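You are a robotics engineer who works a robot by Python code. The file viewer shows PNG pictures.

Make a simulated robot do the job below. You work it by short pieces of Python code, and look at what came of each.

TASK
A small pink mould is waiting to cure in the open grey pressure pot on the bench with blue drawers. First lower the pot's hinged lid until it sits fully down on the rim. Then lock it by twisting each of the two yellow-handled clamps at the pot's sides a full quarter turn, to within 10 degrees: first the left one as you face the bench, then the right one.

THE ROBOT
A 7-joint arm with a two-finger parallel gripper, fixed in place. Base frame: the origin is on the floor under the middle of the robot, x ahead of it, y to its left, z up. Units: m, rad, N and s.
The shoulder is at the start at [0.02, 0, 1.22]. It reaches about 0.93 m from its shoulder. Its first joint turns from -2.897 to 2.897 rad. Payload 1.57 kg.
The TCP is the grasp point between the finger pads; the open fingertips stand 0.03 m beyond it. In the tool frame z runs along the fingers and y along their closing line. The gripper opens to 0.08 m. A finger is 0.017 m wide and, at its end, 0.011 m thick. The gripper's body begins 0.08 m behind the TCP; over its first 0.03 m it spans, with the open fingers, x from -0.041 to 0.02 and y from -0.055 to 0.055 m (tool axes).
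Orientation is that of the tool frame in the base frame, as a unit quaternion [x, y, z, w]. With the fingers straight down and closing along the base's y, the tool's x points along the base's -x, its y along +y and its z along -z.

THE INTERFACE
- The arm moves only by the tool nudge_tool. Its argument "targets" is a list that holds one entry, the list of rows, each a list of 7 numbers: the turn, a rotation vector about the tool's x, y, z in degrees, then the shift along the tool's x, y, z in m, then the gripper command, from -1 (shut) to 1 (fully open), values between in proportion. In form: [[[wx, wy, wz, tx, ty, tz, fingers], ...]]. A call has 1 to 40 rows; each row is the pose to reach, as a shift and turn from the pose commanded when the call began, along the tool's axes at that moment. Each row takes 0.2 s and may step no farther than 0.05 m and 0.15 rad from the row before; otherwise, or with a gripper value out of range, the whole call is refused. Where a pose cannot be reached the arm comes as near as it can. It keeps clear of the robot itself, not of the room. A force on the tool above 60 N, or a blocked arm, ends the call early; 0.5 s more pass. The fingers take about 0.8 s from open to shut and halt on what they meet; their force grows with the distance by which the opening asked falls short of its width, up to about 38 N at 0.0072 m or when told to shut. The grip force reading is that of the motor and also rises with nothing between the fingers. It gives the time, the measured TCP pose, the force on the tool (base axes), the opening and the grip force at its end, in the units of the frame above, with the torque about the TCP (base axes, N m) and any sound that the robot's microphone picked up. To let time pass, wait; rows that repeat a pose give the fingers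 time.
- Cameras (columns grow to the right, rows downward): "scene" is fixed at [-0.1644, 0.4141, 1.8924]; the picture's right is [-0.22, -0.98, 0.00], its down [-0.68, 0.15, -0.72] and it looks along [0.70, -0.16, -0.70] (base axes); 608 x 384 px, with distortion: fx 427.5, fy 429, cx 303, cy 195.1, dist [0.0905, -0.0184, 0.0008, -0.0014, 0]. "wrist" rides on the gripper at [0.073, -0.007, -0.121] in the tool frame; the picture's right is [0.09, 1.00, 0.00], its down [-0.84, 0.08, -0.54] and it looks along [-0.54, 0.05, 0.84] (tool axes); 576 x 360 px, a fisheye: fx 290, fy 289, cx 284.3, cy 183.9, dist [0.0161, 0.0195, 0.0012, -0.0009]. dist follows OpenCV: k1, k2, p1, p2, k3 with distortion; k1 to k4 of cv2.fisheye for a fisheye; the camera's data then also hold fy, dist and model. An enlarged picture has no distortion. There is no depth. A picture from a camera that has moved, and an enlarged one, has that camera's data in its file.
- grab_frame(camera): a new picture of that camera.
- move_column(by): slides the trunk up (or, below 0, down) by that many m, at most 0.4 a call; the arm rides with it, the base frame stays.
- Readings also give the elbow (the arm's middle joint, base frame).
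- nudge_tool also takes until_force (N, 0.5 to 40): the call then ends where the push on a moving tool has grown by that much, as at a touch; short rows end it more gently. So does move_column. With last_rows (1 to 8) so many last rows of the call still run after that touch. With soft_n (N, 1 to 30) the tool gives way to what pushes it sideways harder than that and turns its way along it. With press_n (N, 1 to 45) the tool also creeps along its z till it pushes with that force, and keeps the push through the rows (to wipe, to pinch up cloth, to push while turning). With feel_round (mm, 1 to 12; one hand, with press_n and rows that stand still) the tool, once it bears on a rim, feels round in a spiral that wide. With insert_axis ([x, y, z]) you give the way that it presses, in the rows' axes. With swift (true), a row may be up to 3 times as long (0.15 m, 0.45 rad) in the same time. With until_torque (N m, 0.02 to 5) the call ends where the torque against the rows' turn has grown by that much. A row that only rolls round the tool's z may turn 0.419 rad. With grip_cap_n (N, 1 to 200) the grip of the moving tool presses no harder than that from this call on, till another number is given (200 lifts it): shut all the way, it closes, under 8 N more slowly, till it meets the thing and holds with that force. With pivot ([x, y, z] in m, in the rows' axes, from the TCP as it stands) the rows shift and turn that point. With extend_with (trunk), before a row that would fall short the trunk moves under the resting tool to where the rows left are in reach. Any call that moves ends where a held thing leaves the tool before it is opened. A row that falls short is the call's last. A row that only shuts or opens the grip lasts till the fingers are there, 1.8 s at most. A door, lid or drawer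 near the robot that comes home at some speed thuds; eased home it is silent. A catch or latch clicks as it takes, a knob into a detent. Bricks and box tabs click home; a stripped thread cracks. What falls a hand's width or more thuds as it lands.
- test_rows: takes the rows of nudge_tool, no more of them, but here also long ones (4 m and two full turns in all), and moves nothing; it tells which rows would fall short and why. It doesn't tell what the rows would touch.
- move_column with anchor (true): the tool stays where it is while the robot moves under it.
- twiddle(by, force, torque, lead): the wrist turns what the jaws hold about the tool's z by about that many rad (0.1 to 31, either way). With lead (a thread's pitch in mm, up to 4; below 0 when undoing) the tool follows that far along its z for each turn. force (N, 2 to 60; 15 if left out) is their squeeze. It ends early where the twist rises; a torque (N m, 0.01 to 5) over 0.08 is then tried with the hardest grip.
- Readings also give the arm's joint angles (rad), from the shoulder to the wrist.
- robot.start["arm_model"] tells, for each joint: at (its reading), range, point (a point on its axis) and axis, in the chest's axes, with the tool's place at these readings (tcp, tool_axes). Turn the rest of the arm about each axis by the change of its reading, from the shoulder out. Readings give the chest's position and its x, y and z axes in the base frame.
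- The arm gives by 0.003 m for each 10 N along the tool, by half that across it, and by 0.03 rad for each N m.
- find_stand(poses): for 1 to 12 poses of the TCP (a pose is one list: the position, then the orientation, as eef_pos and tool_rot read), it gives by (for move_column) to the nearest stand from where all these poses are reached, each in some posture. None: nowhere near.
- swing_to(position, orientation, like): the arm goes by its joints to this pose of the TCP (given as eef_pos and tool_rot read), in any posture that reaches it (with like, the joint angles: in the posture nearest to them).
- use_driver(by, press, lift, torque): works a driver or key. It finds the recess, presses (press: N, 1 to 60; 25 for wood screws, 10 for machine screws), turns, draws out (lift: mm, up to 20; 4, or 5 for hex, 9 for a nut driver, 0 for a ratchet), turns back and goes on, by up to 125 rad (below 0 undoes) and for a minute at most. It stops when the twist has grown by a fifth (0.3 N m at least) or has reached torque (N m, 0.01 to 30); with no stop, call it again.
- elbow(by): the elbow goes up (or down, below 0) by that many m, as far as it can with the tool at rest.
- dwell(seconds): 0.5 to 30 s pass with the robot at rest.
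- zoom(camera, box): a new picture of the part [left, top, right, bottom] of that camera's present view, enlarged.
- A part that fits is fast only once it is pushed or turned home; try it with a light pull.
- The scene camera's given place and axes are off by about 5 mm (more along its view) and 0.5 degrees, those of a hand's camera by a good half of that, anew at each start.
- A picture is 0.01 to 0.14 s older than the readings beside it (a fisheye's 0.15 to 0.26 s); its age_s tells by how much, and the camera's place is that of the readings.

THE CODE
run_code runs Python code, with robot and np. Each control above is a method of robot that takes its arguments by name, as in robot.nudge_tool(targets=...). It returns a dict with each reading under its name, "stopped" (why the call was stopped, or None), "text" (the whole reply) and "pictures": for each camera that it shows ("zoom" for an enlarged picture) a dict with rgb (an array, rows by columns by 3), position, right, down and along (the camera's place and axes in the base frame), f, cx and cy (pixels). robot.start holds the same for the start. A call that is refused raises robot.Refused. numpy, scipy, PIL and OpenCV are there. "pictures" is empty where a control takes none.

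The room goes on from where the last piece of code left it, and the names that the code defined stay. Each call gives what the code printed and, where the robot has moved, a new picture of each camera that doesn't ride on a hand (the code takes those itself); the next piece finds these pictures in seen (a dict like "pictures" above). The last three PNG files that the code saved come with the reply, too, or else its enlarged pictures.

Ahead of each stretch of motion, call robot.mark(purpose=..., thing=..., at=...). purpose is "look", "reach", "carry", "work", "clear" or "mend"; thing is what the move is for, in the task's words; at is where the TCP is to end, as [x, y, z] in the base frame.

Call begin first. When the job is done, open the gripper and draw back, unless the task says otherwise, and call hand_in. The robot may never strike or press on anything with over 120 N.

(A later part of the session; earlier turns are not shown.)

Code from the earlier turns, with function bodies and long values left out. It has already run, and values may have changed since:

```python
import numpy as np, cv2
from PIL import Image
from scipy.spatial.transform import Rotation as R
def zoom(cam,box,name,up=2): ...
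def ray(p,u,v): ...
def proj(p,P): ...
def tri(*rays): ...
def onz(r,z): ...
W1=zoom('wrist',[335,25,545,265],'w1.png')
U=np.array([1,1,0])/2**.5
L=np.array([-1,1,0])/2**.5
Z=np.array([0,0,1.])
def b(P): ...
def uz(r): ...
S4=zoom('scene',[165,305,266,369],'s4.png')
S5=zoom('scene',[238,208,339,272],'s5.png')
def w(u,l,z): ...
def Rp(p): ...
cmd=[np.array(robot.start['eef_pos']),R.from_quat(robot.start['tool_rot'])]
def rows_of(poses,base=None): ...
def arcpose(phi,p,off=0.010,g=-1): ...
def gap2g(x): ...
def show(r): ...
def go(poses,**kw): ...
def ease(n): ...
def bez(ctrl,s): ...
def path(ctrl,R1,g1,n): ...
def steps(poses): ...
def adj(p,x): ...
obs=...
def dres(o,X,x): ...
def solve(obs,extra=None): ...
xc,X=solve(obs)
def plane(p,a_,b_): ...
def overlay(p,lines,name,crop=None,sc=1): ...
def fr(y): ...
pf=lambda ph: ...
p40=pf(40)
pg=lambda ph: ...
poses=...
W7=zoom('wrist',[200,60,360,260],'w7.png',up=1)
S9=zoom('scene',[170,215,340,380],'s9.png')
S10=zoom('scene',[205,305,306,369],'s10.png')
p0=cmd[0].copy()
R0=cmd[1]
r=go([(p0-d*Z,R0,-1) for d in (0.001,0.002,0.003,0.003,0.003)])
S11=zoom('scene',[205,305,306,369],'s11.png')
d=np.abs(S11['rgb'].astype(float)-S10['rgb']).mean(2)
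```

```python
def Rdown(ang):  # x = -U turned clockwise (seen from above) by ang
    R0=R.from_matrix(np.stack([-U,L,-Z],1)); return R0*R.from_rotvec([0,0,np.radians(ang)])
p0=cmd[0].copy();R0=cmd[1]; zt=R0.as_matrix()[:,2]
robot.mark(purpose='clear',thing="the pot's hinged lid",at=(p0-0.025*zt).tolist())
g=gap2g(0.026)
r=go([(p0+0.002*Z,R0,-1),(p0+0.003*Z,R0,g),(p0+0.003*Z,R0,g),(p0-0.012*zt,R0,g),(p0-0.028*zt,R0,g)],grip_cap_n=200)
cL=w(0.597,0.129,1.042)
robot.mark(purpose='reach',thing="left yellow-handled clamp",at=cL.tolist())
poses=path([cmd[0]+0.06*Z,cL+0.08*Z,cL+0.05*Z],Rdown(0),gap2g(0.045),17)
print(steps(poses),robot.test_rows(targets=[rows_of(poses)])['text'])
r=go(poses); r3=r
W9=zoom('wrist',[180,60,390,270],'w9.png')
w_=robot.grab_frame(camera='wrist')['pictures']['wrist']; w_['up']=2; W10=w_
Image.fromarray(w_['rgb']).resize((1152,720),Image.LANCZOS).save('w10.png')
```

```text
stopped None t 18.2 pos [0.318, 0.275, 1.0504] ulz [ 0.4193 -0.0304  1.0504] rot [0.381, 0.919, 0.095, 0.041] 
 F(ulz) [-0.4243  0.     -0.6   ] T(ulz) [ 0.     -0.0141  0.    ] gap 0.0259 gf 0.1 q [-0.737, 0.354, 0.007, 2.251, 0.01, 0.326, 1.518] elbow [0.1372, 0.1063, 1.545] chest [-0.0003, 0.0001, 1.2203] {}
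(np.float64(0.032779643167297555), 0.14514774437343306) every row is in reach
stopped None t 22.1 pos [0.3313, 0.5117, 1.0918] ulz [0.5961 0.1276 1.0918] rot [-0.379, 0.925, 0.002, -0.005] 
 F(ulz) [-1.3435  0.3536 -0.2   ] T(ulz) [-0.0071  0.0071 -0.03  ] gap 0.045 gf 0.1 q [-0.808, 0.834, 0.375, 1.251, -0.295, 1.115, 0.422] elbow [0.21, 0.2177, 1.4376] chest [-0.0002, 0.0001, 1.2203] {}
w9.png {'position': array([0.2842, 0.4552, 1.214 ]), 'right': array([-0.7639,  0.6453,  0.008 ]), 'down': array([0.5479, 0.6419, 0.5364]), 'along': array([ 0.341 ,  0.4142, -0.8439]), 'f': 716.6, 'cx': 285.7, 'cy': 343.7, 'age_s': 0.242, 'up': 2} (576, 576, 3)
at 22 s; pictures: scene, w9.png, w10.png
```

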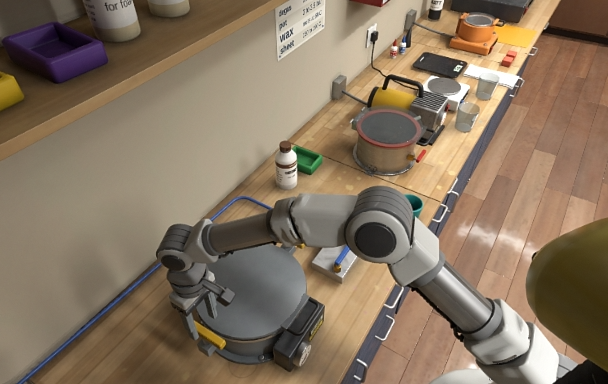

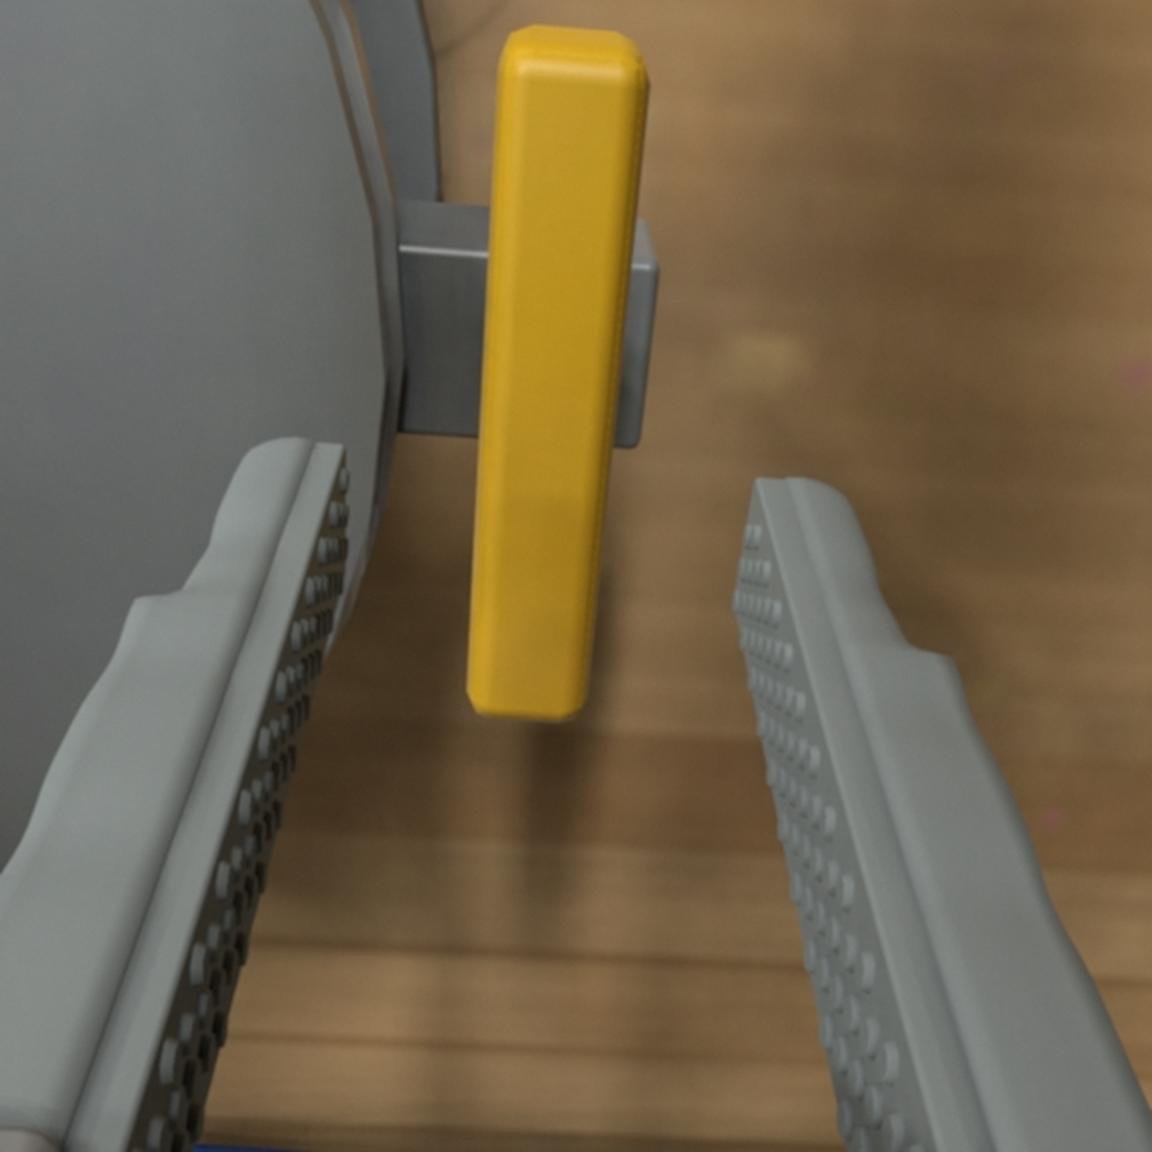

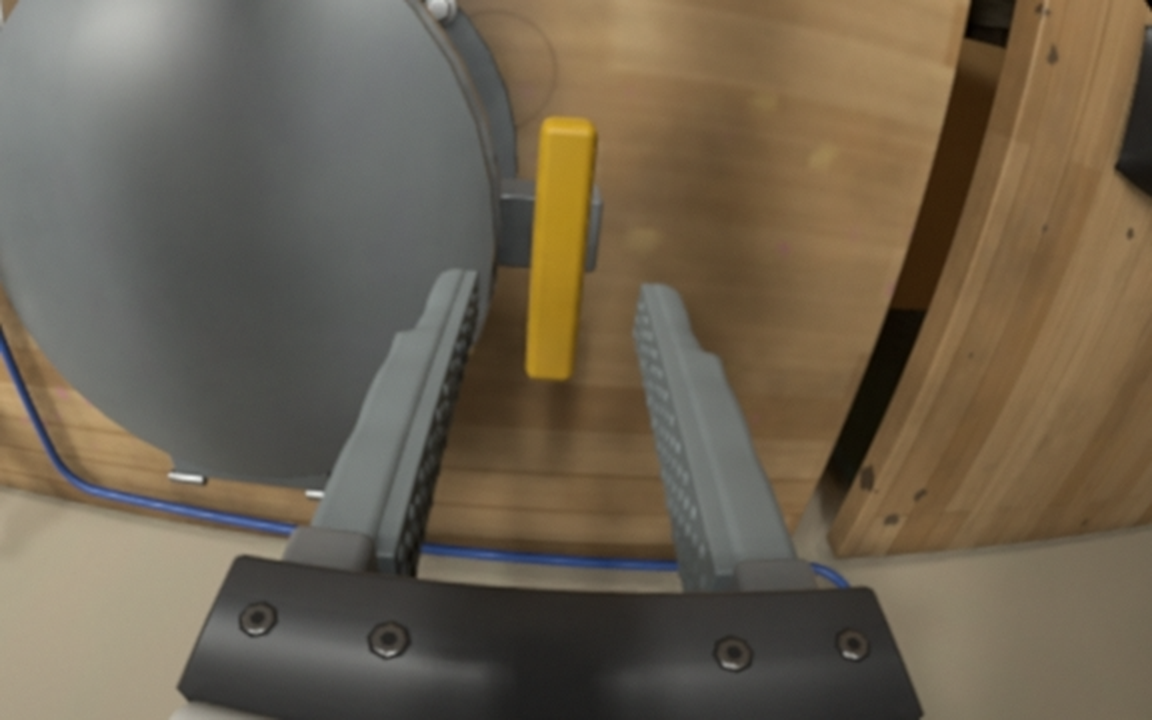

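```python
obs['clL_front']=[(S4,688,461),(W1,577,349),(W9,571,72)]
obs['clL_back']=[(S4,305,217),(W1,624,470),(W9,527,716)]
obs['brk']=[(S4,516,552),(W9,655,266)]
obs['pinR'].append((W10,169,475)); obs['pinRi'].append((W10,205,480))
xc,X=solve(obs)
for z in (1.027,1.030):
    q=adj(W9,xc)
    print(z,[b(onz(ray(q,*uv),z)) for uv in [(497,90),(646,95),(468,690),(586,700),(571,62),(527,719)]])
print(b((X['clL_front']+X['clL_back'])/2),b((X['clR_front']+X['clR_back'])/2))
```

```text
cost 15.252186293351544 scene [ 0.0018 -0.0006  0.0022] [0.032  0.1113 0.2025] wrist [ 0.0021 -0.0012  0.0002] [-0.2036  0.1679  0.4821] [ 0.0184  0.0336 -0.0903  0.0185 -0.0903  0.0067  0.0296]
pinL [0.743  0.0257 1.0071] [0.7, 0.3, 0.4]
pinR [ 0.7424 -0.087   1.0071] [0.5, 0.4, 0.3, 0.8]
pinLi [0.7433 0.0031 1.0059] [0.1, 0.2, 0.1]
pinRi [ 0.7435 -0.0636  1.0054] [0.4, 0.5, 0.1, 0.3]
tabL [0.7643 0.0181 1.2746] [0.8, 0.6, 0.3]
tabLc [0.7663 0.0174 1.2863] [0.2, 0.1]
legL [0.7711 0.014  1.286 ] [0.3, 1.0, 0.2]
tabR [ 0.7638 -0.0798  1.2751] [1.0, 1.3]
legR [ 0.7697 -0.0751  1.2869] [0.0, 0.0]
clR_back [ 0.6389 -0.1878  1.0333] [1.2, 1.1]
clR_front [ 0.5494 -0.1871  1.0348] [1.0, 1.0]
clL_front [0.5512 0.1278 1.0334] [1.0, 1.4, 0.1]
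clL_back [0.6408 0.1282 1.0347] [0.6, 1.6, 0.4]
sp1 [ 0.7936 -0.3155  0.8778] [0.3, 0.3]
sp2 [ 0.7682 -0.2896  0.8771] [0.0, 0.0]
sp3 [ 0.7987 -0.2829  0.8775] [0.4, 0.4]
blk1 [ 0.5469 -0.2318  0.9056] [1.0, 0.5, 0.9]
blk2 [ 0.4503 -0.2318  0.9089] [0.1, 0.4, 1.0]
bolt [0.511  0.0603 0.8973] [0.3, 0.5]
boxFL [0.4378 0.0472 0.9505] [0.7, 0.9]
redtip [ 0.4727 -0.4077  0.9456] [0.6, 0.9, 1.0]
brk [0.5847 0.1441 0.9925] [0.5, 0.2]
1.027 [array([0.5549, 0.1192, 1.027 ]), array([0.5541, 0.1374, 1.027 ]), array([0.6419, 0.1191, 1.027 ]), array([0.6425, 0.1374, 1.027 ]), array([0.5511, 0.1279, 1.027 ]), array([0.6467, 0.1285, 1.027 ])]
1.03 [array([0.5544, 0.1193, 1.03  ]), array([0.5536, 0.1371, 1.03  ]), array([0.64  , 0.1192, 1.03  ]), array([0.6406, 0.1372, 1.03  ]), array([0.5506, 0.1279, 1.03  ]), array([0.6447, 0.1284, 1.03  ])]
[0.596  0.128  1.0341] [ 0.5942 -0.1874  1.0341]
at 22 s; pictures: none, as the robot has not moved
```

```python
cL=w(0.5965,0.1288,1.045)
robot.mark(purpose='reach',thing="left yellow-handled clamp",at=cL.tolist())
poses=path([cL],Rdown(0),gap2g(0.032),5)+[(cL,Rdown(0),gap2g(0.032)),(cL,Rdown(0),-1)]
r=go(poses)
if r['stopped'] is None and 0.012<r['finger_gap']<0.022 and np.linalg.norm(r['force'])<12:
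    robot.mark(purpose='work',thing="left yellow-handled clamp",at=cL.tolist())
    angs=[1,2.5,4,6,8,11,15,20,26,33,40,47,54,61,67,73,78,82,85,87,88.5,90]
    r=go([(cL,Rdown(a_),-1) for a_ in angs],until_torque=0.7); print(r['text'])
def yaw(r): return np.degrees((Rdown(0).inv()*R.from_quat(r['tool_rot'])).as_rotvec())
print(yaw(r))
W11=zoom('wrist',[180,60,390,270],'w11.png',up=1)
S12=zoom('scene',[150,265,290,380],'s12.png')
```

```text
stopped None t 24.2 pos [0.3297, 0.5112, 1.0454] ulz [0.5946 0.1283 1.0454] rot [-0.382, 0.924, -0.001, -0.003] 
 F(ulz) [-0.3536  1.3435  0.8   ] T(ulz) [-0.2475  0.0636  0.15  ] gap 0.0175 gf 38.1 q [-0.819, 0.892, 0.354, 1.288, -0.318, 1.023, 0.433] elbow [0.2155, 0.2285, 1.4209] chest [-0.0002, 0.0001, 1.2203] {}
stopped stopped in row 3: the torque grew by the amount asked; the commanded pose is now the measured one t 25.2 pos [0.3297, 0.5113, 1.0454] ulz [0.5947 0.1284 1.0454] rot [-0.382, 0.924, -0.001, -0.004] 
 F(ulz) [-0.8485  0.5657 -0.4   ] T(ulz) [-0.0141 -0.0424  0.02  ] gap 0.018 gf 38.4 q [-0.822, 0.892, 0.353, 1.286, -0.318, 1.025, 0.435] elbow [0.2155, 0.2285, 1.4209] chest [-0.0002, 0.0001, 1.2203] {}
time: 25.2
eef_pos: [0.3297, 0.5113, 1.0454]
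tool_rot: [-0.382, 0.924, -0.001, -0.004]
force: [-1.0, -0.2, -0.4]
torque: [0.02, -0.04, 0.02]
finger_gap: 0.018
grip_force: 38.4
joint angles: [-0.822, 0.892, 0.353, 1.286, -0.318, 1.025, 0.435]
elbow: [0.2155, 0.2285, 1.4209]
joints allow a turn about the tool's z of: [3.316, -3.84]
trunk travel left (down, up): [-0.4, 0.08]
chest position: [-0.0002, 0.0001, 1.2203]
chest axes: [[1.0, 0.0, 0.0001], [0.0, 1.0, 0.0], [-0.0001, 0.0, 1.0]]
stopped in row 3: the torque grew by the amount asked; the commanded pose is now the measured one
[-0.0696  0.4674  0.0776]
w11.png {'position': array([0.2832, 0.4554, 1.1663]), 'right': array([-0.7681,  0.6403, -0.0007]), 'down': array([0.5399, 0.6483, 0.5367]), 'along': array([ 0.3441,  0.4119, -0.8437]), 'f': 716.6, 'cx': 285.7, 'cy': 343.7, 'age_s': 0.242, 'up': 1} (576, 576, 3)
s12.png {'position': array([-0.1644,  0.4141,  1.8924]), 'right': array([-0.2202, -0.9755,  0.    ]), 'down': array([-0.6814,  0.1538, -0.7156]), 'along': array([ 0.698 , -0.1576, -0.6985]), 'f': 1457.3, 'cx': 582.4, 'cy': -233.9, 'age_s': 0.068, 'up': 2} (384, 608, 3)
at 25 s; pictures: scene, w11.png, s12.png
```

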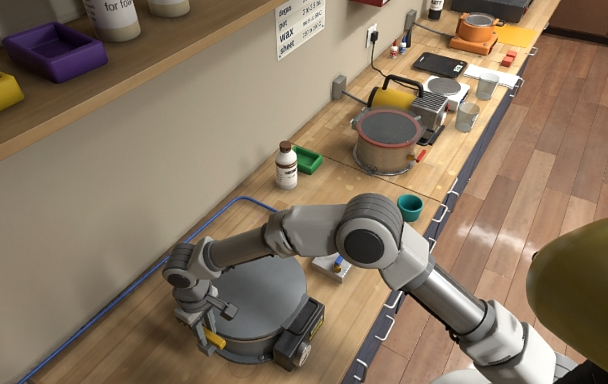

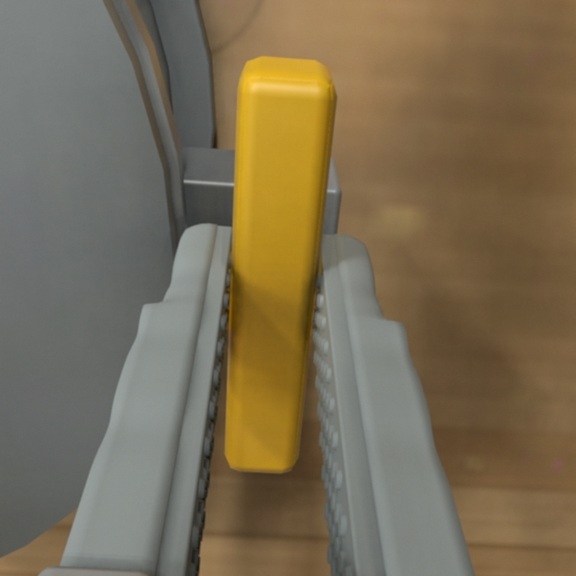

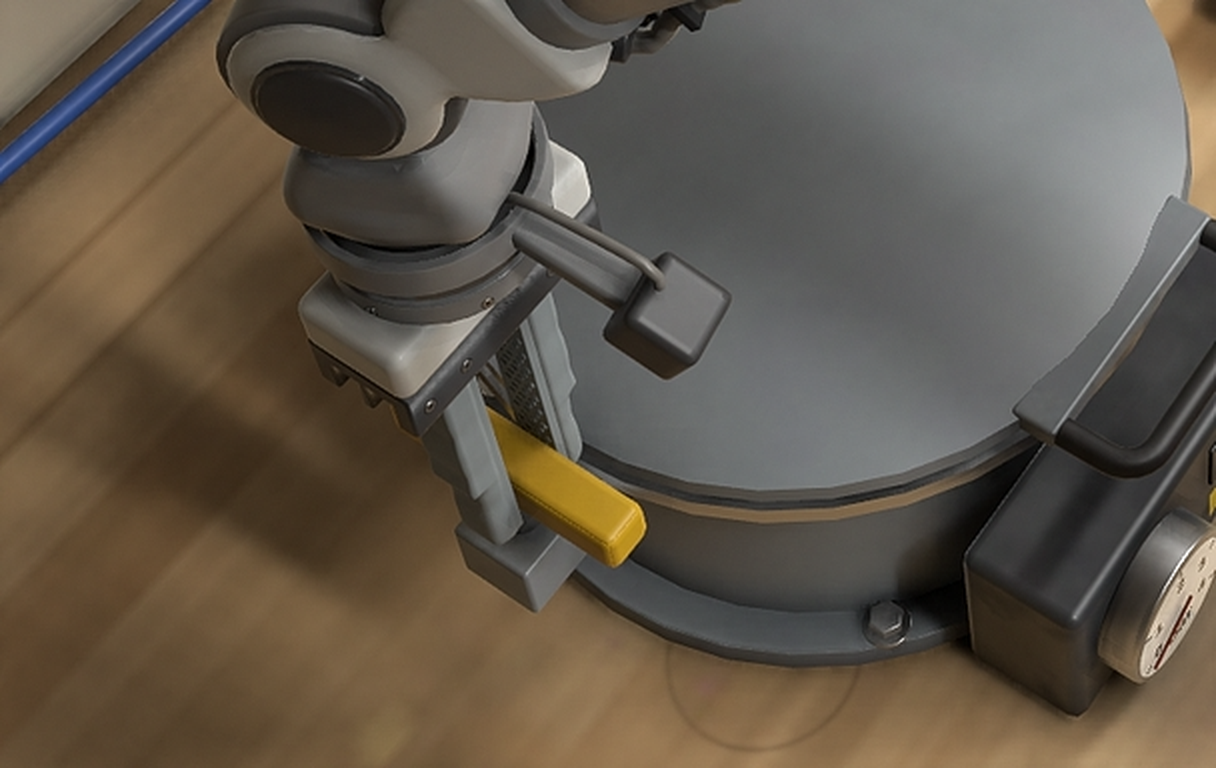

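```python
cL=cmd[0].copy(); RL0=cmd[1]
robot.mark(purpose='work',thing="left yellow-handled clamp",at=cL.tolist())
r=go([(cL,Rdown(-a_),-1) for a_ in angs],until_torque=0.7); print(r['text'])
print(yaw(r))
W11=zoom('wrist',[180,60,390,270],'w11.png',up=1)
S12=zoom('scene',[150,265,290,380],'s12.png')
```

```text
stopped None t 29.9 pos [0.3364, 0.5116, 1.0454] ulz [0.5996 0.1239 1.0454] rot [0.921, -0.389, 0.004, 0.0] 
 F(ulz) [11.1723 -7.6368  1.7   ] T(ulz) [-0.4455  0.2899 -0.22  ] gap 0.0179 gf 37.9 q [-0.656, 0.969, 0.656, 1.276, -0.611, 1.096, -0.963] elbow [0.2542, 0.206, 1.401] chest [0.0019, 0.0009, 1.2203] {}
time: 29.9
eef_pos: [0.3364, 0.5116, 1.0454]
tool_rot: [0.921, -0.389, 0.004, 0.0]
force: [13.3, 2.5, 1.7]
torque: [-0.52, -0.11, -0.22]
finger_gap: 0.0179
grip_force: 37.9
joint angles: [-0.656, 0.969, 0.656, 1.276, -0.611, 1.096, -0.963]
elbow: [0.2542, 0.206, 1.401]
joints allow a turn about the tool's z of: [4.887, -2.269]
trunk travel left (down, up): [-0.4, 0.08]
chest position: [0.0019, 0.0009, 1.2203]
chest axes: [[1.0, 0.0, -0.0011], [0.0, 1.0, -0.0002], [0.0011, 0.0002, 1.0]]
[  0.4696   0.1945 -89.2043]
w11.png {'position': array([0.3918, 0.4645, 1.1676]), 'right': array([-0.6506, -0.7594,  0.0013]), 'down': array([-0.6412,  0.5503,  0.5349]), 'along': array([-0.4069,  0.3472, -0.845 ]), 'f': 716.6, 'cx': 285.7, 'cy': 343.7, 'age_s': 0.226, 'up': 1} (576, 576, 3)
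s12.png {'position': array([-0.1644,  0.4141,  1.8924]), 'right': array([-0.2202, -0.9755,  0.    ]), 'down': array([-0.6814,  0.1538, -0.7156]), 'along': array([ 0.698 , -0.1576, -0.6985]), 'f': 1457.3, 'cx': 582.4, 'cy': -233.9, 'age_s': 0.051, 'up': 2} (384, 608, 3)
at 30 s; pictures: scene, w11.png, s12.png
```

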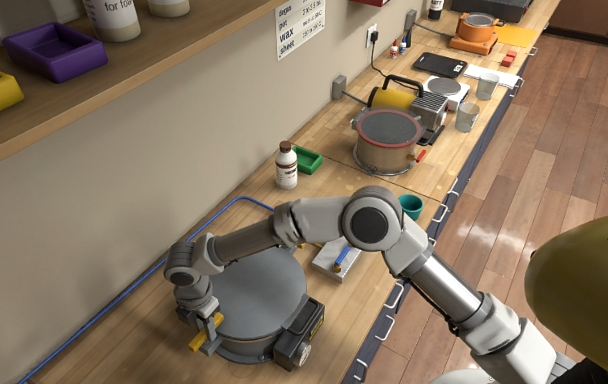

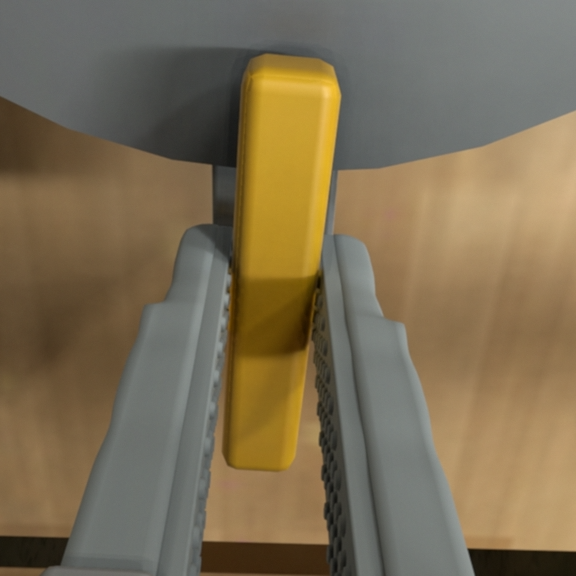

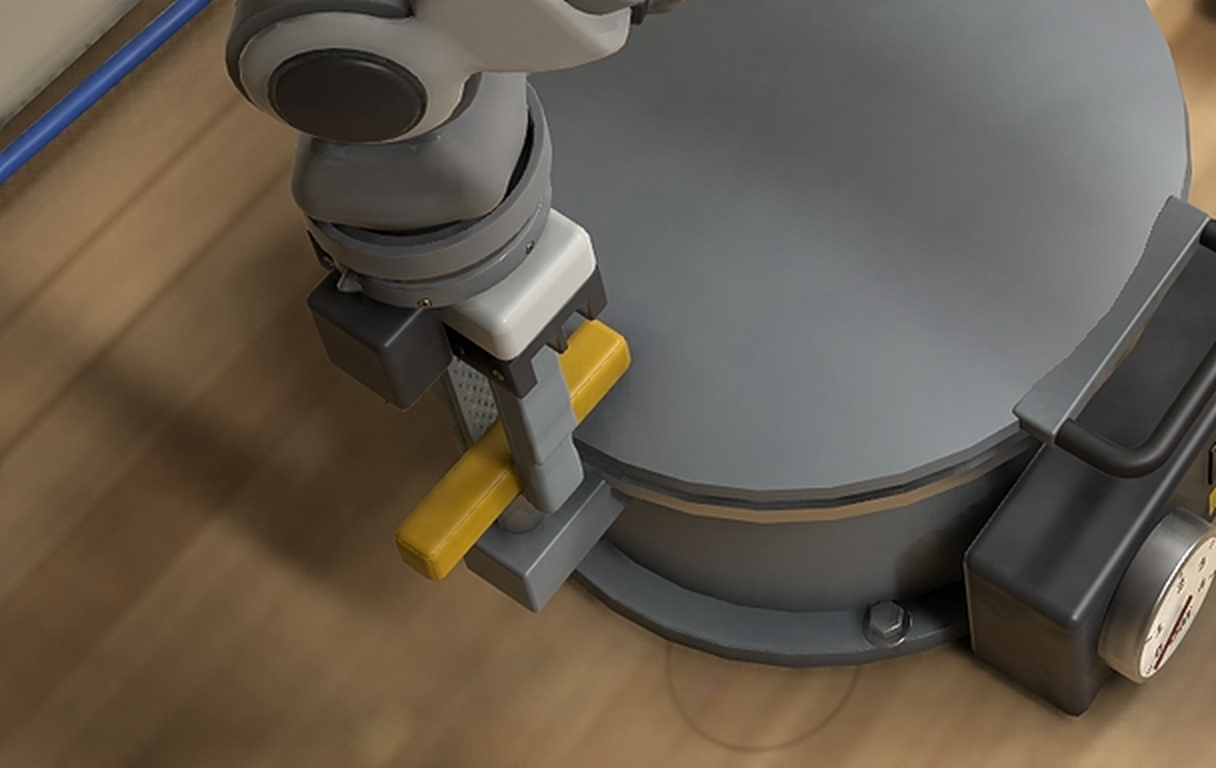

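```python
pm=np.array(r['eef_pos']); g=gap2g(0.04); R0=cmd[1]
robot.mark(purpose='clear',thing="left yellow-handled clamp",at=(pm+0.03*Z).tolist())
r=go([(pm,R0,-1),(pm,R0,g),(pm,R0,g),(pm+0.012*Z,R0,g),(pm+0.032*Z,R0,g)])
cR=w(0.5995,-0.1877,1.045)
robot.mark(purpose='reach',thing="right yellow-handled clamp",at=cR.tolist())
poses=path([cmd[0]+0.04*Z,cR+0.075*Z,cR+0.05*Z],Rdown(0),gap2g(0.045),18)
print(steps(poses),robot.test_rows(targets=[rows_of(poses)])['text'])
r=go(poses); r4=r
W12=zoom('wrist',[180,60,390,270],'w12.png')
S13=zoom('scene',[170,215,340,380],'s13.png')
```

```text
stopped None t 31.4 pos [0.3363, 0.5095, 1.0792] ulz [0.5981 0.1225 1.0792] rot [0.923, -0.384, -0.001, 0.001] 
 F(ulz) [-0.      0.4243  0.2   ] T(ulz) [ 0.0283 -0.0283  0.01  ] gap 0.0398 gf 0.0 q [-0.644, 0.929, 0.681, 1.255, -0.579, 1.155, -0.998] elbow [0.249, 0.1989, 1.4165] chest [-0.0002, 0.0005, 1.22] {}
(np.float64(0.040224387202376914), 0.13638295981692122) every row is in reach
stopped None t 35.4 pos [0.5569, 0.2909, 1.0943] ulz [ 0.5995 -0.1881  1.0943] rot [-0.381, 0.925, 0.001, 0.0] 
 F(ulz) [ 0.8485 -0.      0.3   ] T(ulz) [-0.0071  0.0212  0.01  ] gap 0.0445 gf 0.1 q [-0.302, 0.857, 0.354, 1.192, -0.293, 1.14, -0.117] elbow [0.2956, 0.0962, 1.4317] chest [-0.0001, 0.0006, 1.2199] {}
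w12.png {'position': array([0.51  , 0.2345, 1.2154]), 'right': array([-0.7674,  0.6412, -0.0008]), 'down': array([0.5383, 0.645 , 0.5424]), 'along': array([ 0.3482,  0.4158, -0.8401]), 'f': 716.6, 'cx': 285.7, 'cy': 343.7, 'age_s': 0.242, 'up': 2} (576, 576, 3)
s13.png {'position': array([-0.1644,  0.4141,  1.8924]), 'right': array([-0.2202, -0.9755,  0.    ]), 'down': array([-0.6814,  0.1538, -0.7156]), 'along': array([ 0.698 , -0.1576, -0.6985]), 'f': 1016.3, 'cx': 416.5, 'cy': -46.7, 'age_s': 0.068, 'up': 2} (384, 608, 3)
at 35 s; pictures: scene, w12.png, s13.png
```

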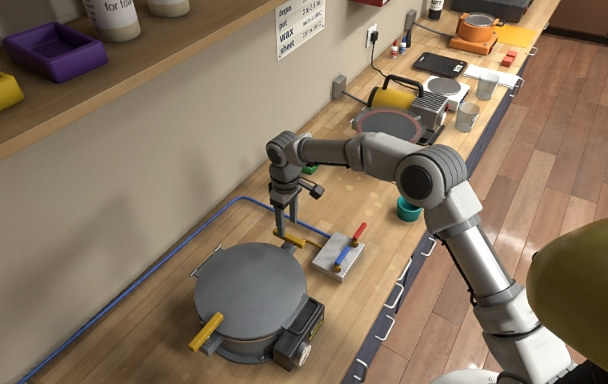

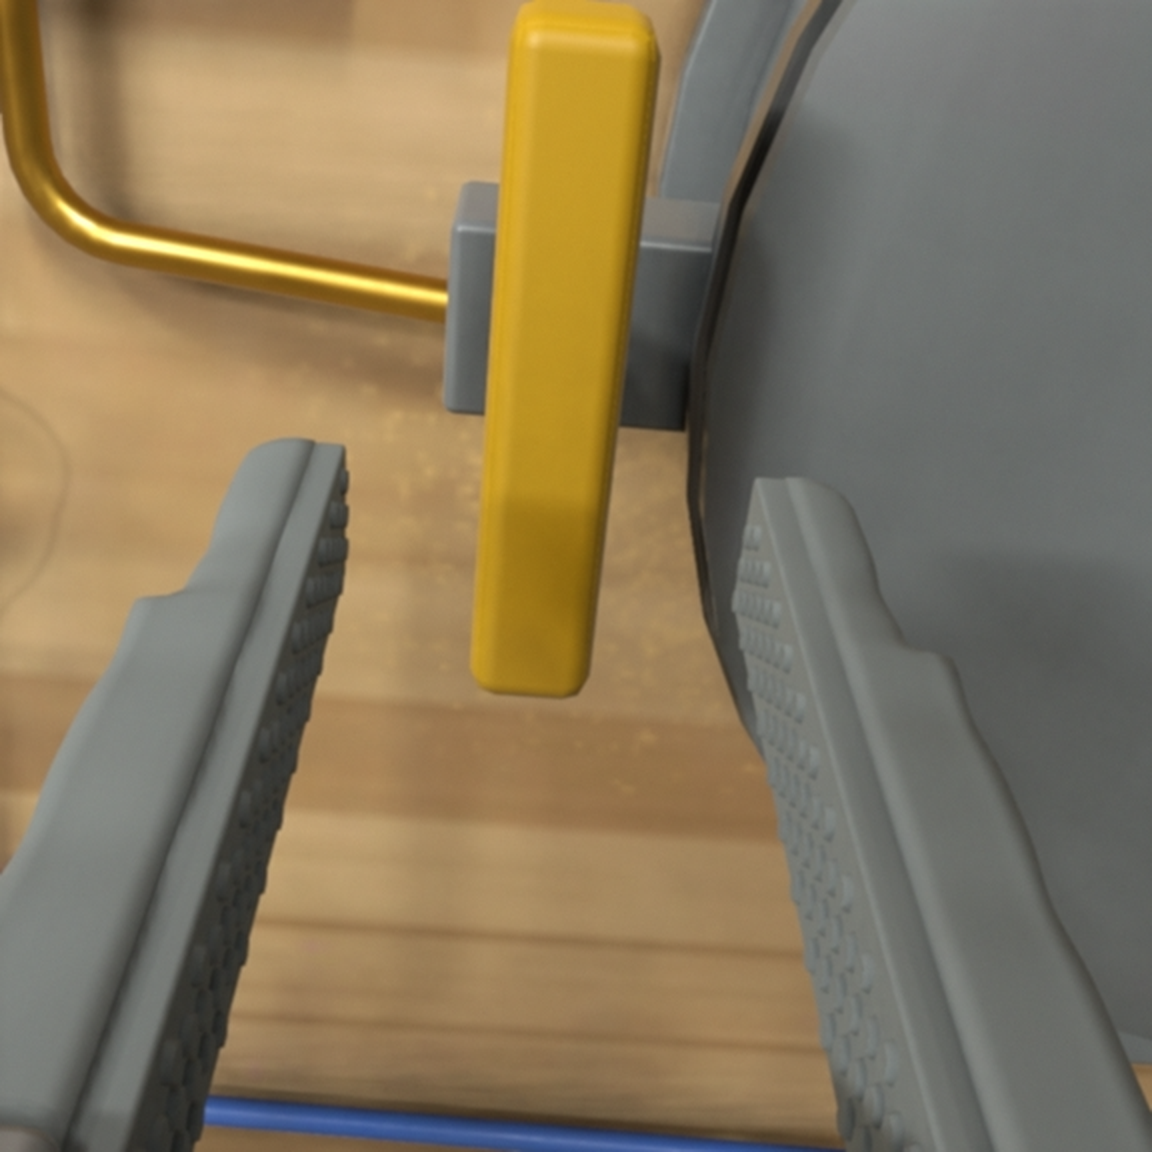

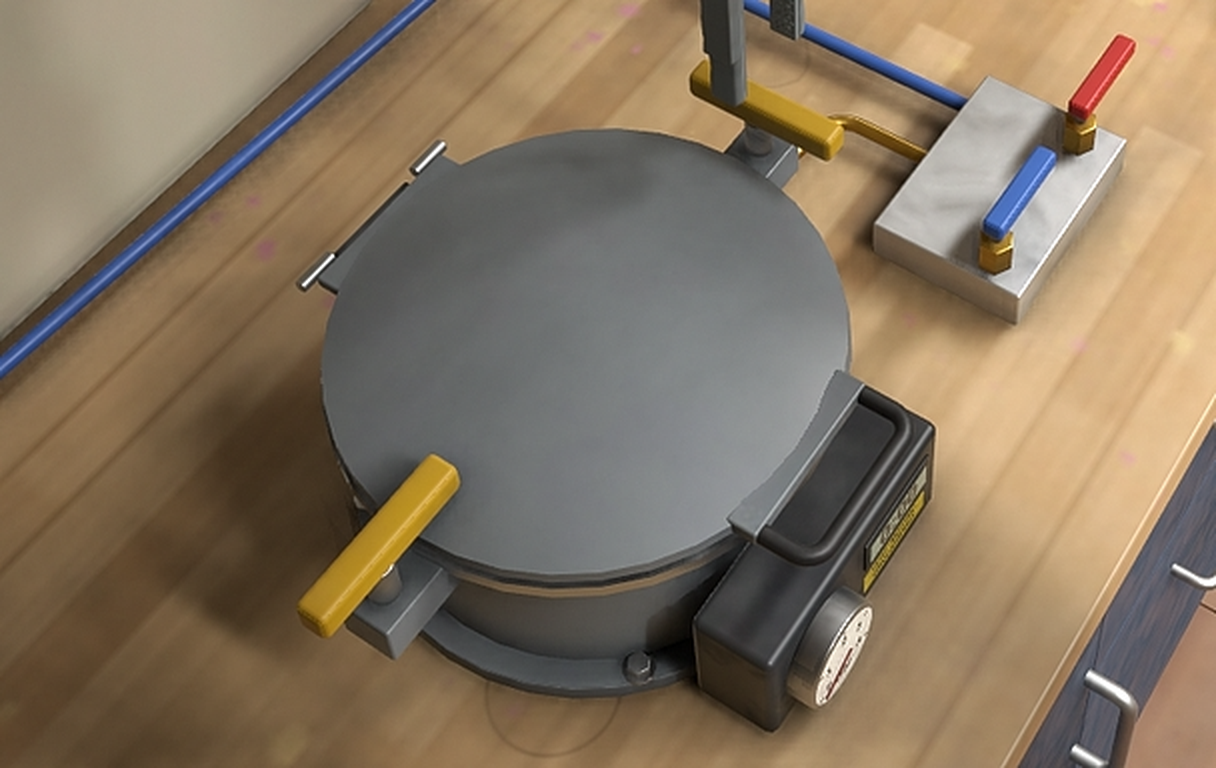

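```python
for nm,p,bar_,brk in [('L',W9,[(571,62),(527,719)],[(655,266),(636,446)]),('R',W12,[(584,33),(528,695)],[(460,227),(448,411)])]:
    q=adj(p,xc)
    e=[b(onz(ray(q,*uv),1.031)) for uv in bar_]; k=[b(onz(ray(q,*uv),0.991)) for uv in brk]
    print(nm,'bar',e,(e[0]+e[1])/2,'bracket',k,(k[0]+k[1])/2)
q=adj(W12,xc); print([b(onz(ray(q,*uv),1.029)) for uv in [(509,50),(660,60),(472,660),(590,675)]])
q=adj(S13,xc); e=[b(onz(ray(q,*uv),1.033)) for uv in [(445,462),(312,607)]]; print(e,np.degrees(np.arctan2(*(e[1]-e[0])[[1,0]])))
```

```text
L bar [array([0.5505, 0.1278, 1.031 ]), array([0.644 , 0.1284, 1.031 ])] [0.5972 0.1281 1.031 ] bracket [array([0.5851, 0.1442, 0.991 ]), array([0.615 , 0.1443, 0.991 ])] [0.6001 0.1442 0.991 ]
R bar [array([ 0.5524, -0.1879,  1.031 ]), array([ 0.6461, -0.1882,  1.031 ])] [ 0.5993 -0.1881  1.031 ] bracket [array([ 0.5873, -0.2035,  0.991 ]), array([ 0.6174, -0.2042,  0.991 ])] [ 0.6023 -0.2038  0.991 ]
[array([ 0.5553, -0.1967,  1.029 ]), array([ 0.5549, -0.1785,  1.029 ]), array([ 0.6417, -0.1971,  1.029 ]), array([ 0.643, -0.179,  1.029])]
[array([0.6005, 0.0766, 1.033 ]), array([0.604 , 0.1644, 1.033 ])] 87.71336464767542
at 35 s; pictures: none, as the robot has not moved
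```

```python
cR=w(0.601,-0.1877,1.0455)
robot.mark(purpose='reach',thing="right yellow-handled clamp",at=cR.tolist())
poses=path([cR],Rdown(0),gap2g(0.032),5)+[(cR,Rdown(0),gap2g(0.032)),(cR,Rdown(0),-1)]
r=go(poses)
if r['stopped'] is None and 0.012<r['finger_gap']<0.022 and np.linalg.norm(r['force'])<12:
    robot.mark(purpose='work',thing="right yellow-handled clamp",at=cR.tolist())
    r=go([(cR,Rdown(a_),-1) for a_ in angs],until_torque=0.7); print(r['text'])
print(yaw(r))
W13=zoom('wrist',[180,60,390,270],'w13.png',up=1)
S14=zoom('scene',[170,195,340,360],'s14.png')
```

```text
stopped None t 37.5 pos [0.5569, 0.2919, 1.0452] ulz [ 0.6002 -0.1874  1.0452] rot [-0.382, 0.924, 0.0, -0.001] 
 F(ulz) [ 0.5657  2.4042 -0.1   ] T(ulz) [-0.0354 -0.0071  0.04  ] gap 0.0179 gf 38.1 q [-0.311, 0.925, 0.337, 1.215, -0.309, 1.052, -0.108] elbow [0.3112, 0.1037, 1.4092] chest [-0.0002, 0.0008, 1.2199] {}
stopped None t 42.2 pos [0.5576, 0.291, 1.0443] ulz [ 0.6001 -0.1885  1.0443] rot [0.383, 0.924, 0.001, -0.001] 
 F(ulz) [-3.4648 -0.7778 -0.1   ] T(ulz) [ 0.     -0.0283  0.12  ] gap 0.018 gf 37.9 q [-0.492, 0.901, 0.007, 1.218, -0.003, 1.023, 1.283] elbow [0.2882, 0.1454, 1.4191] chest [0.0002, -0.0006, 1.221] {}
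time: 42.2
eef_pos: [0.5576, 0.291, 1.0443]
tool_rot: [0.383, 0.924, 0.001, -0.001]
force: [-1.9, -3.0, -0.1]
torque: [0.02, -0.02, 0.12]
finger_gap: 0.018
grip_force: 37.9
joint angles: [-0.492, 0.901, 0.007, 1.218, -0.003, 1.023, 1.283]
elbow: [0.2882, 0.1454, 1.4191]
joints allow a turn about the tool's z of: [2.094, -4.887]
trunk travel left (down, up): [-0.4, 0.08]
chest position: [0.0002, -0.0006, 1.221]
chest axes: [[1.0, 0.0, 0.0001], [0.0, 1.0, 0.0002], [-0.0001, -0.0002, 1.0]]
[-0.1663  0.0689 90.0282]
w13.png {'position': array([0.5014, 0.3377, 1.1666]), 'right': array([ 0.6395,  0.7688, -0.0006]), 'down': array([ 0.647 , -0.5377,  0.5406]), 'along': array([ 0.4154, -0.3461, -0.8413]), 'f': 716.6, 'cx': 285.7, 'cy': 343.7, 'age_s': 0.226, 'up': 1} (576, 576, 3)
s14.png {'position': array([-0.1644,  0.4141,  1.8924]), 'right': array([-0.2202, -0.9755,  0.    ]), 'down': array([-0.6814,  0.1538, -0.7156]), 'along': array([ 0.698 , -0.1576, -0.6985]), 'f': 1011.8, 'cx': 416.0, 'cy': 0.3, 'age_s': 0.084, 'up': 2} (384, 608, 3)
at 42 s; pictures: scene, w13.png, s14.png
```

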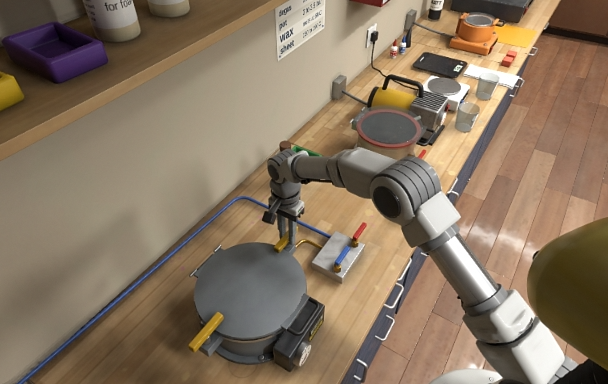

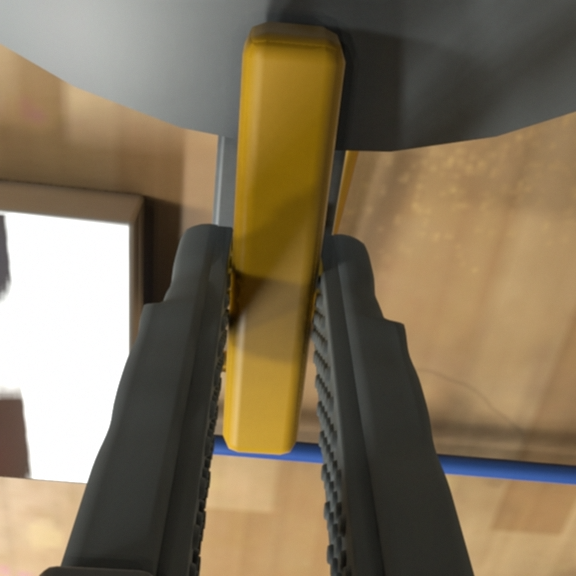

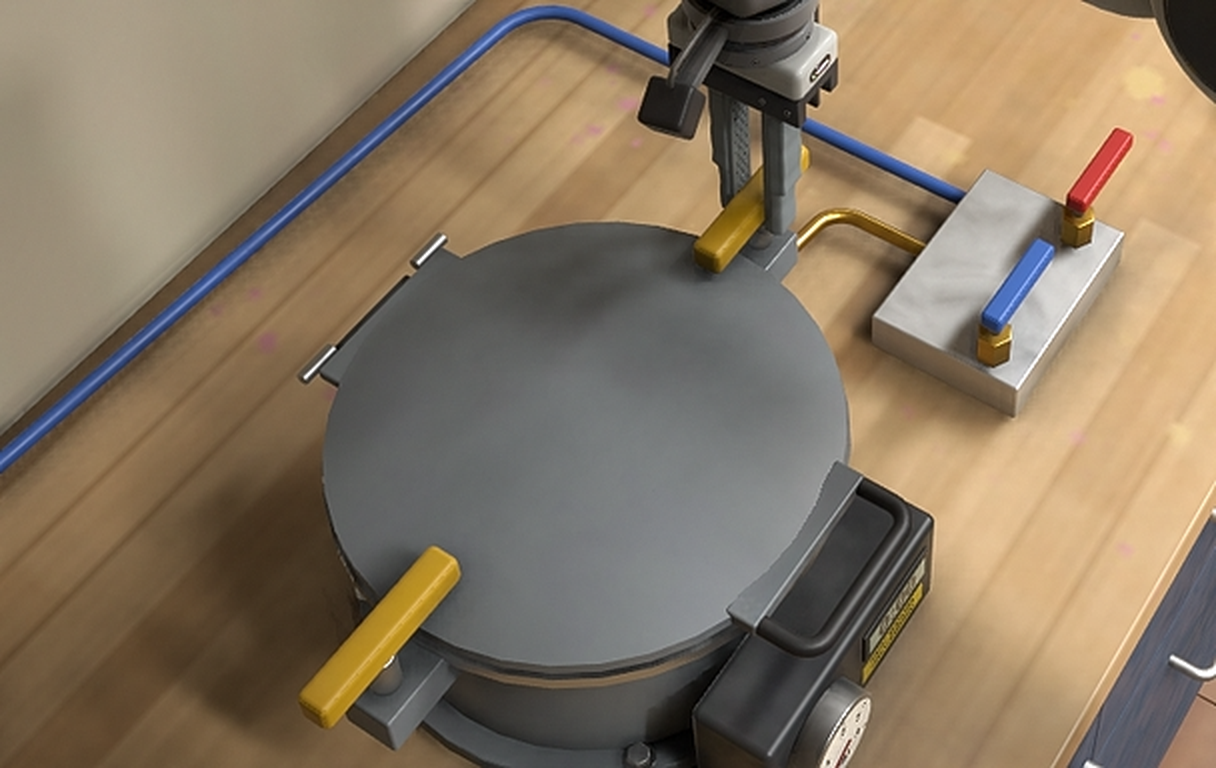

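```python
p0=cmd[0].copy(); R0=cmd[1]; end=w(0.52,-0.19,1.19)
robot.mark(purpose='clear',thing="right yellow-handled clamp",at=end.tolist())
poses=[(p0,R0,gap2g(0.04)),(p0,R0,gap2g(0.05))]+[(bez([p0,p0+0.11*Z,end],s),R0,min(1,gap2g(0.05)+1.5*s)) for s in ease(9)]
print(steps(poses))
r=go(poses)
S15=zoom('scene',[165,300,266,364],'s15.png')
S16=zoom('scene',[238,208,339,272],'s16.png')
S17=zoom('scene',[170,215,340,380],'s17.png')
```

```text
(np.float64(0.029082025842031154), 0.0)
stopped None t 45.0 pos [0.5006, 0.2336, 1.1885] ulz [ 0.5192 -0.1888  1.1885] rot [0.384, 0.923, 0.002, 0.001] 
 F(ulz) [-0.0707  0.3536 -0.5   ] T(ulz) [-0.0141 -0.0141  0.02  ] gap 0.0798 gf 0.2 q [-0.452, 0.517, -0.005, 1.463, 0.005, 1.159, 1.234] elbow [0.2073, 0.0904, 1.5177] chest [0.0002, -0.0004, 1.221] {}
s15.png {'position': array([-0.1644,  0.4141,  1.8924]), 'right': array([-0.2202, -0.9755,  0.    ]), 'down': array([-0.6814,  0.1538, -0.7156]), 'along': array([ 0.698 , -0.1576, -0.6985]), 'f': 2610.2, 'cx': 829.7, 'cy': -628.7, 'age_s': 0.085, 'up': 2} (384, 608, 3)
s16.png {'position': array([-0.1644,  0.4141,  1.8924]), 'right': array([-0.2202, -0.9755,  0.    ]), 'down': array([-0.6814,  0.1538, -0.7156]), 'along': array([ 0.698 , -0.1576, -0.6985]), 'f': 2578.8, 'cx': 390.9, 'cy': -77.1, 'age_s': 0.085, 'up': 2} (384, 608, 3)
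s17.png {'position': array([-0.1644,  0.4141,  1.8924]), 'right': array([-0.2202, -0.9755,  0.    ]), 'down': array([-0.6814,  0.1538, -0.7156]), 'along': array([ 0.698 , -0.1576, -0.6985]), 'f': 1016.3, 'cx': 416.5, 'cy': -46.7, 'age_s': 0.085, 'up': 2} (384, 608, 3)
at 45 s; pictures: scene, s15.png, s16.png, s17.png
```

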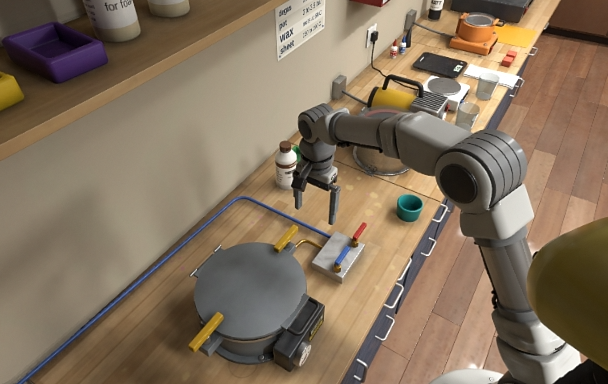

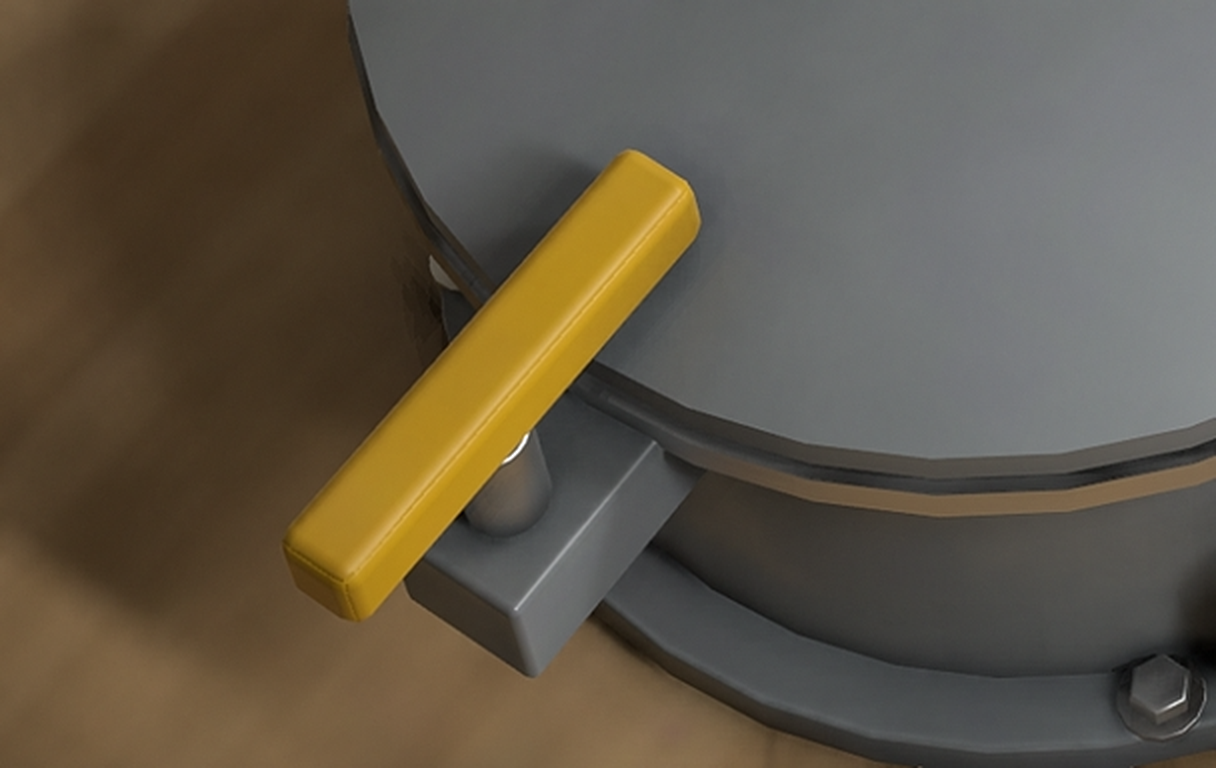

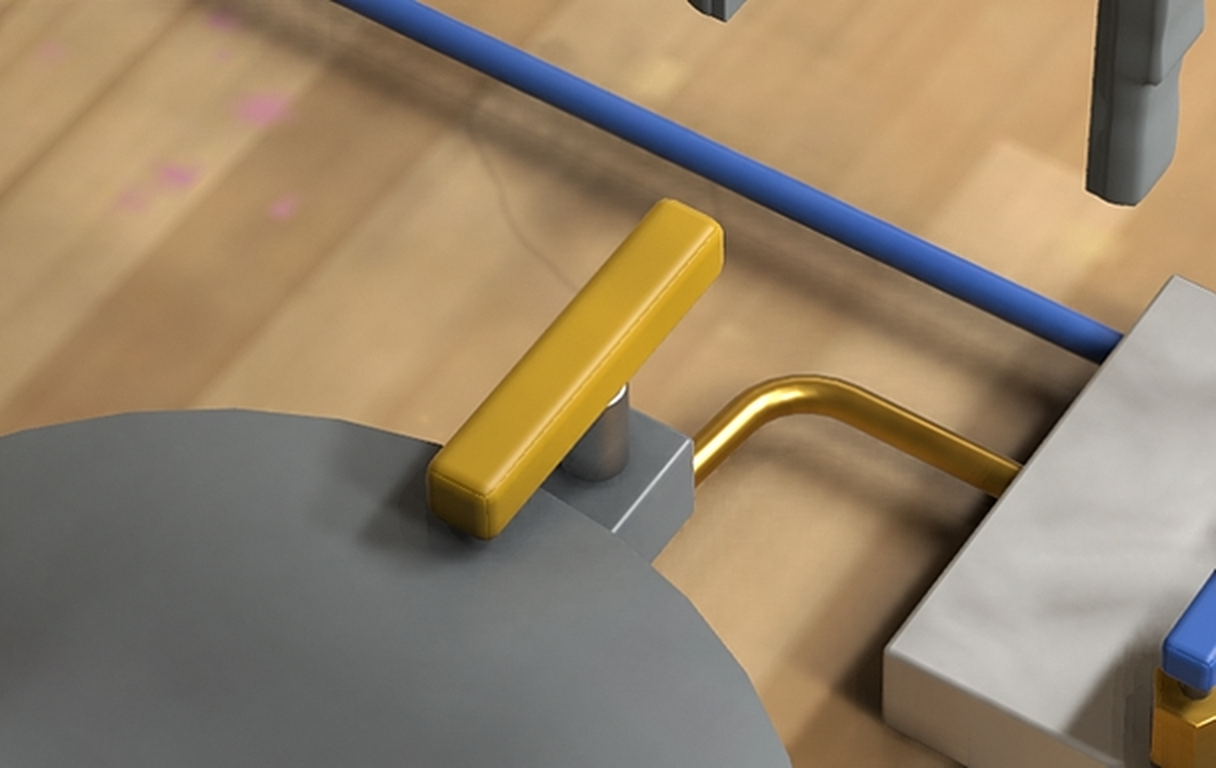

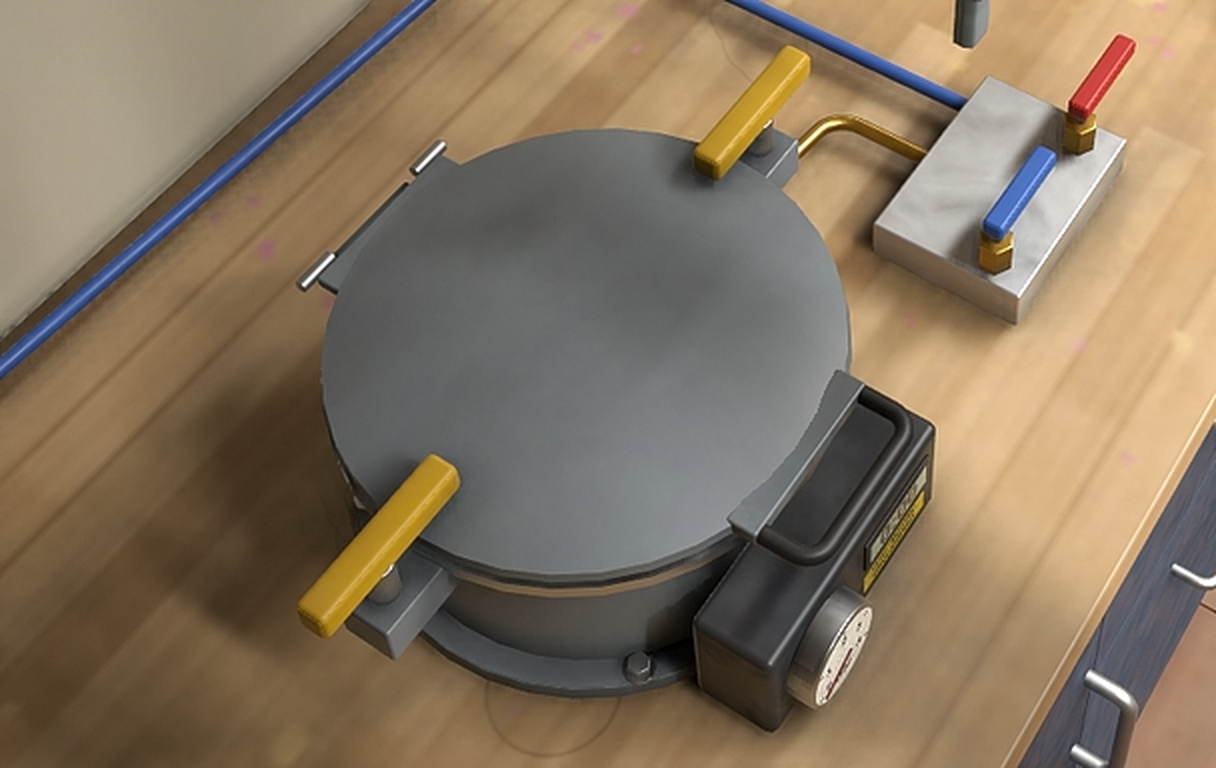

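```python
def ang(p,a_,b_):
    q=adj(p,xc); d=b(onz(ray(q,*b_),1.03)-onz(ray(q,*a_),1.03)); return np.degrees(np.arctan2(d[1],d[0]))
l0=ang(S4,(664,499),(277,251)); l1=ang(S15,(688,192),(350,582))
r0=ang(S5,(768,449),(421,281)); r1=ang(S16,(490,496),(720,228))
print('left',l0,l1,l1-l0,'right',r0,r1,r1-r0)
```

```text
left 0.2630666159286875 89.25935421494657 88.99628759901788 right 0.28198398687822246 -90.4150985896783 -90.69708257655651
at 45 s; pictures: none, as the robot has not moved
```

Request:
hand_in()

```text
Handed in.
```

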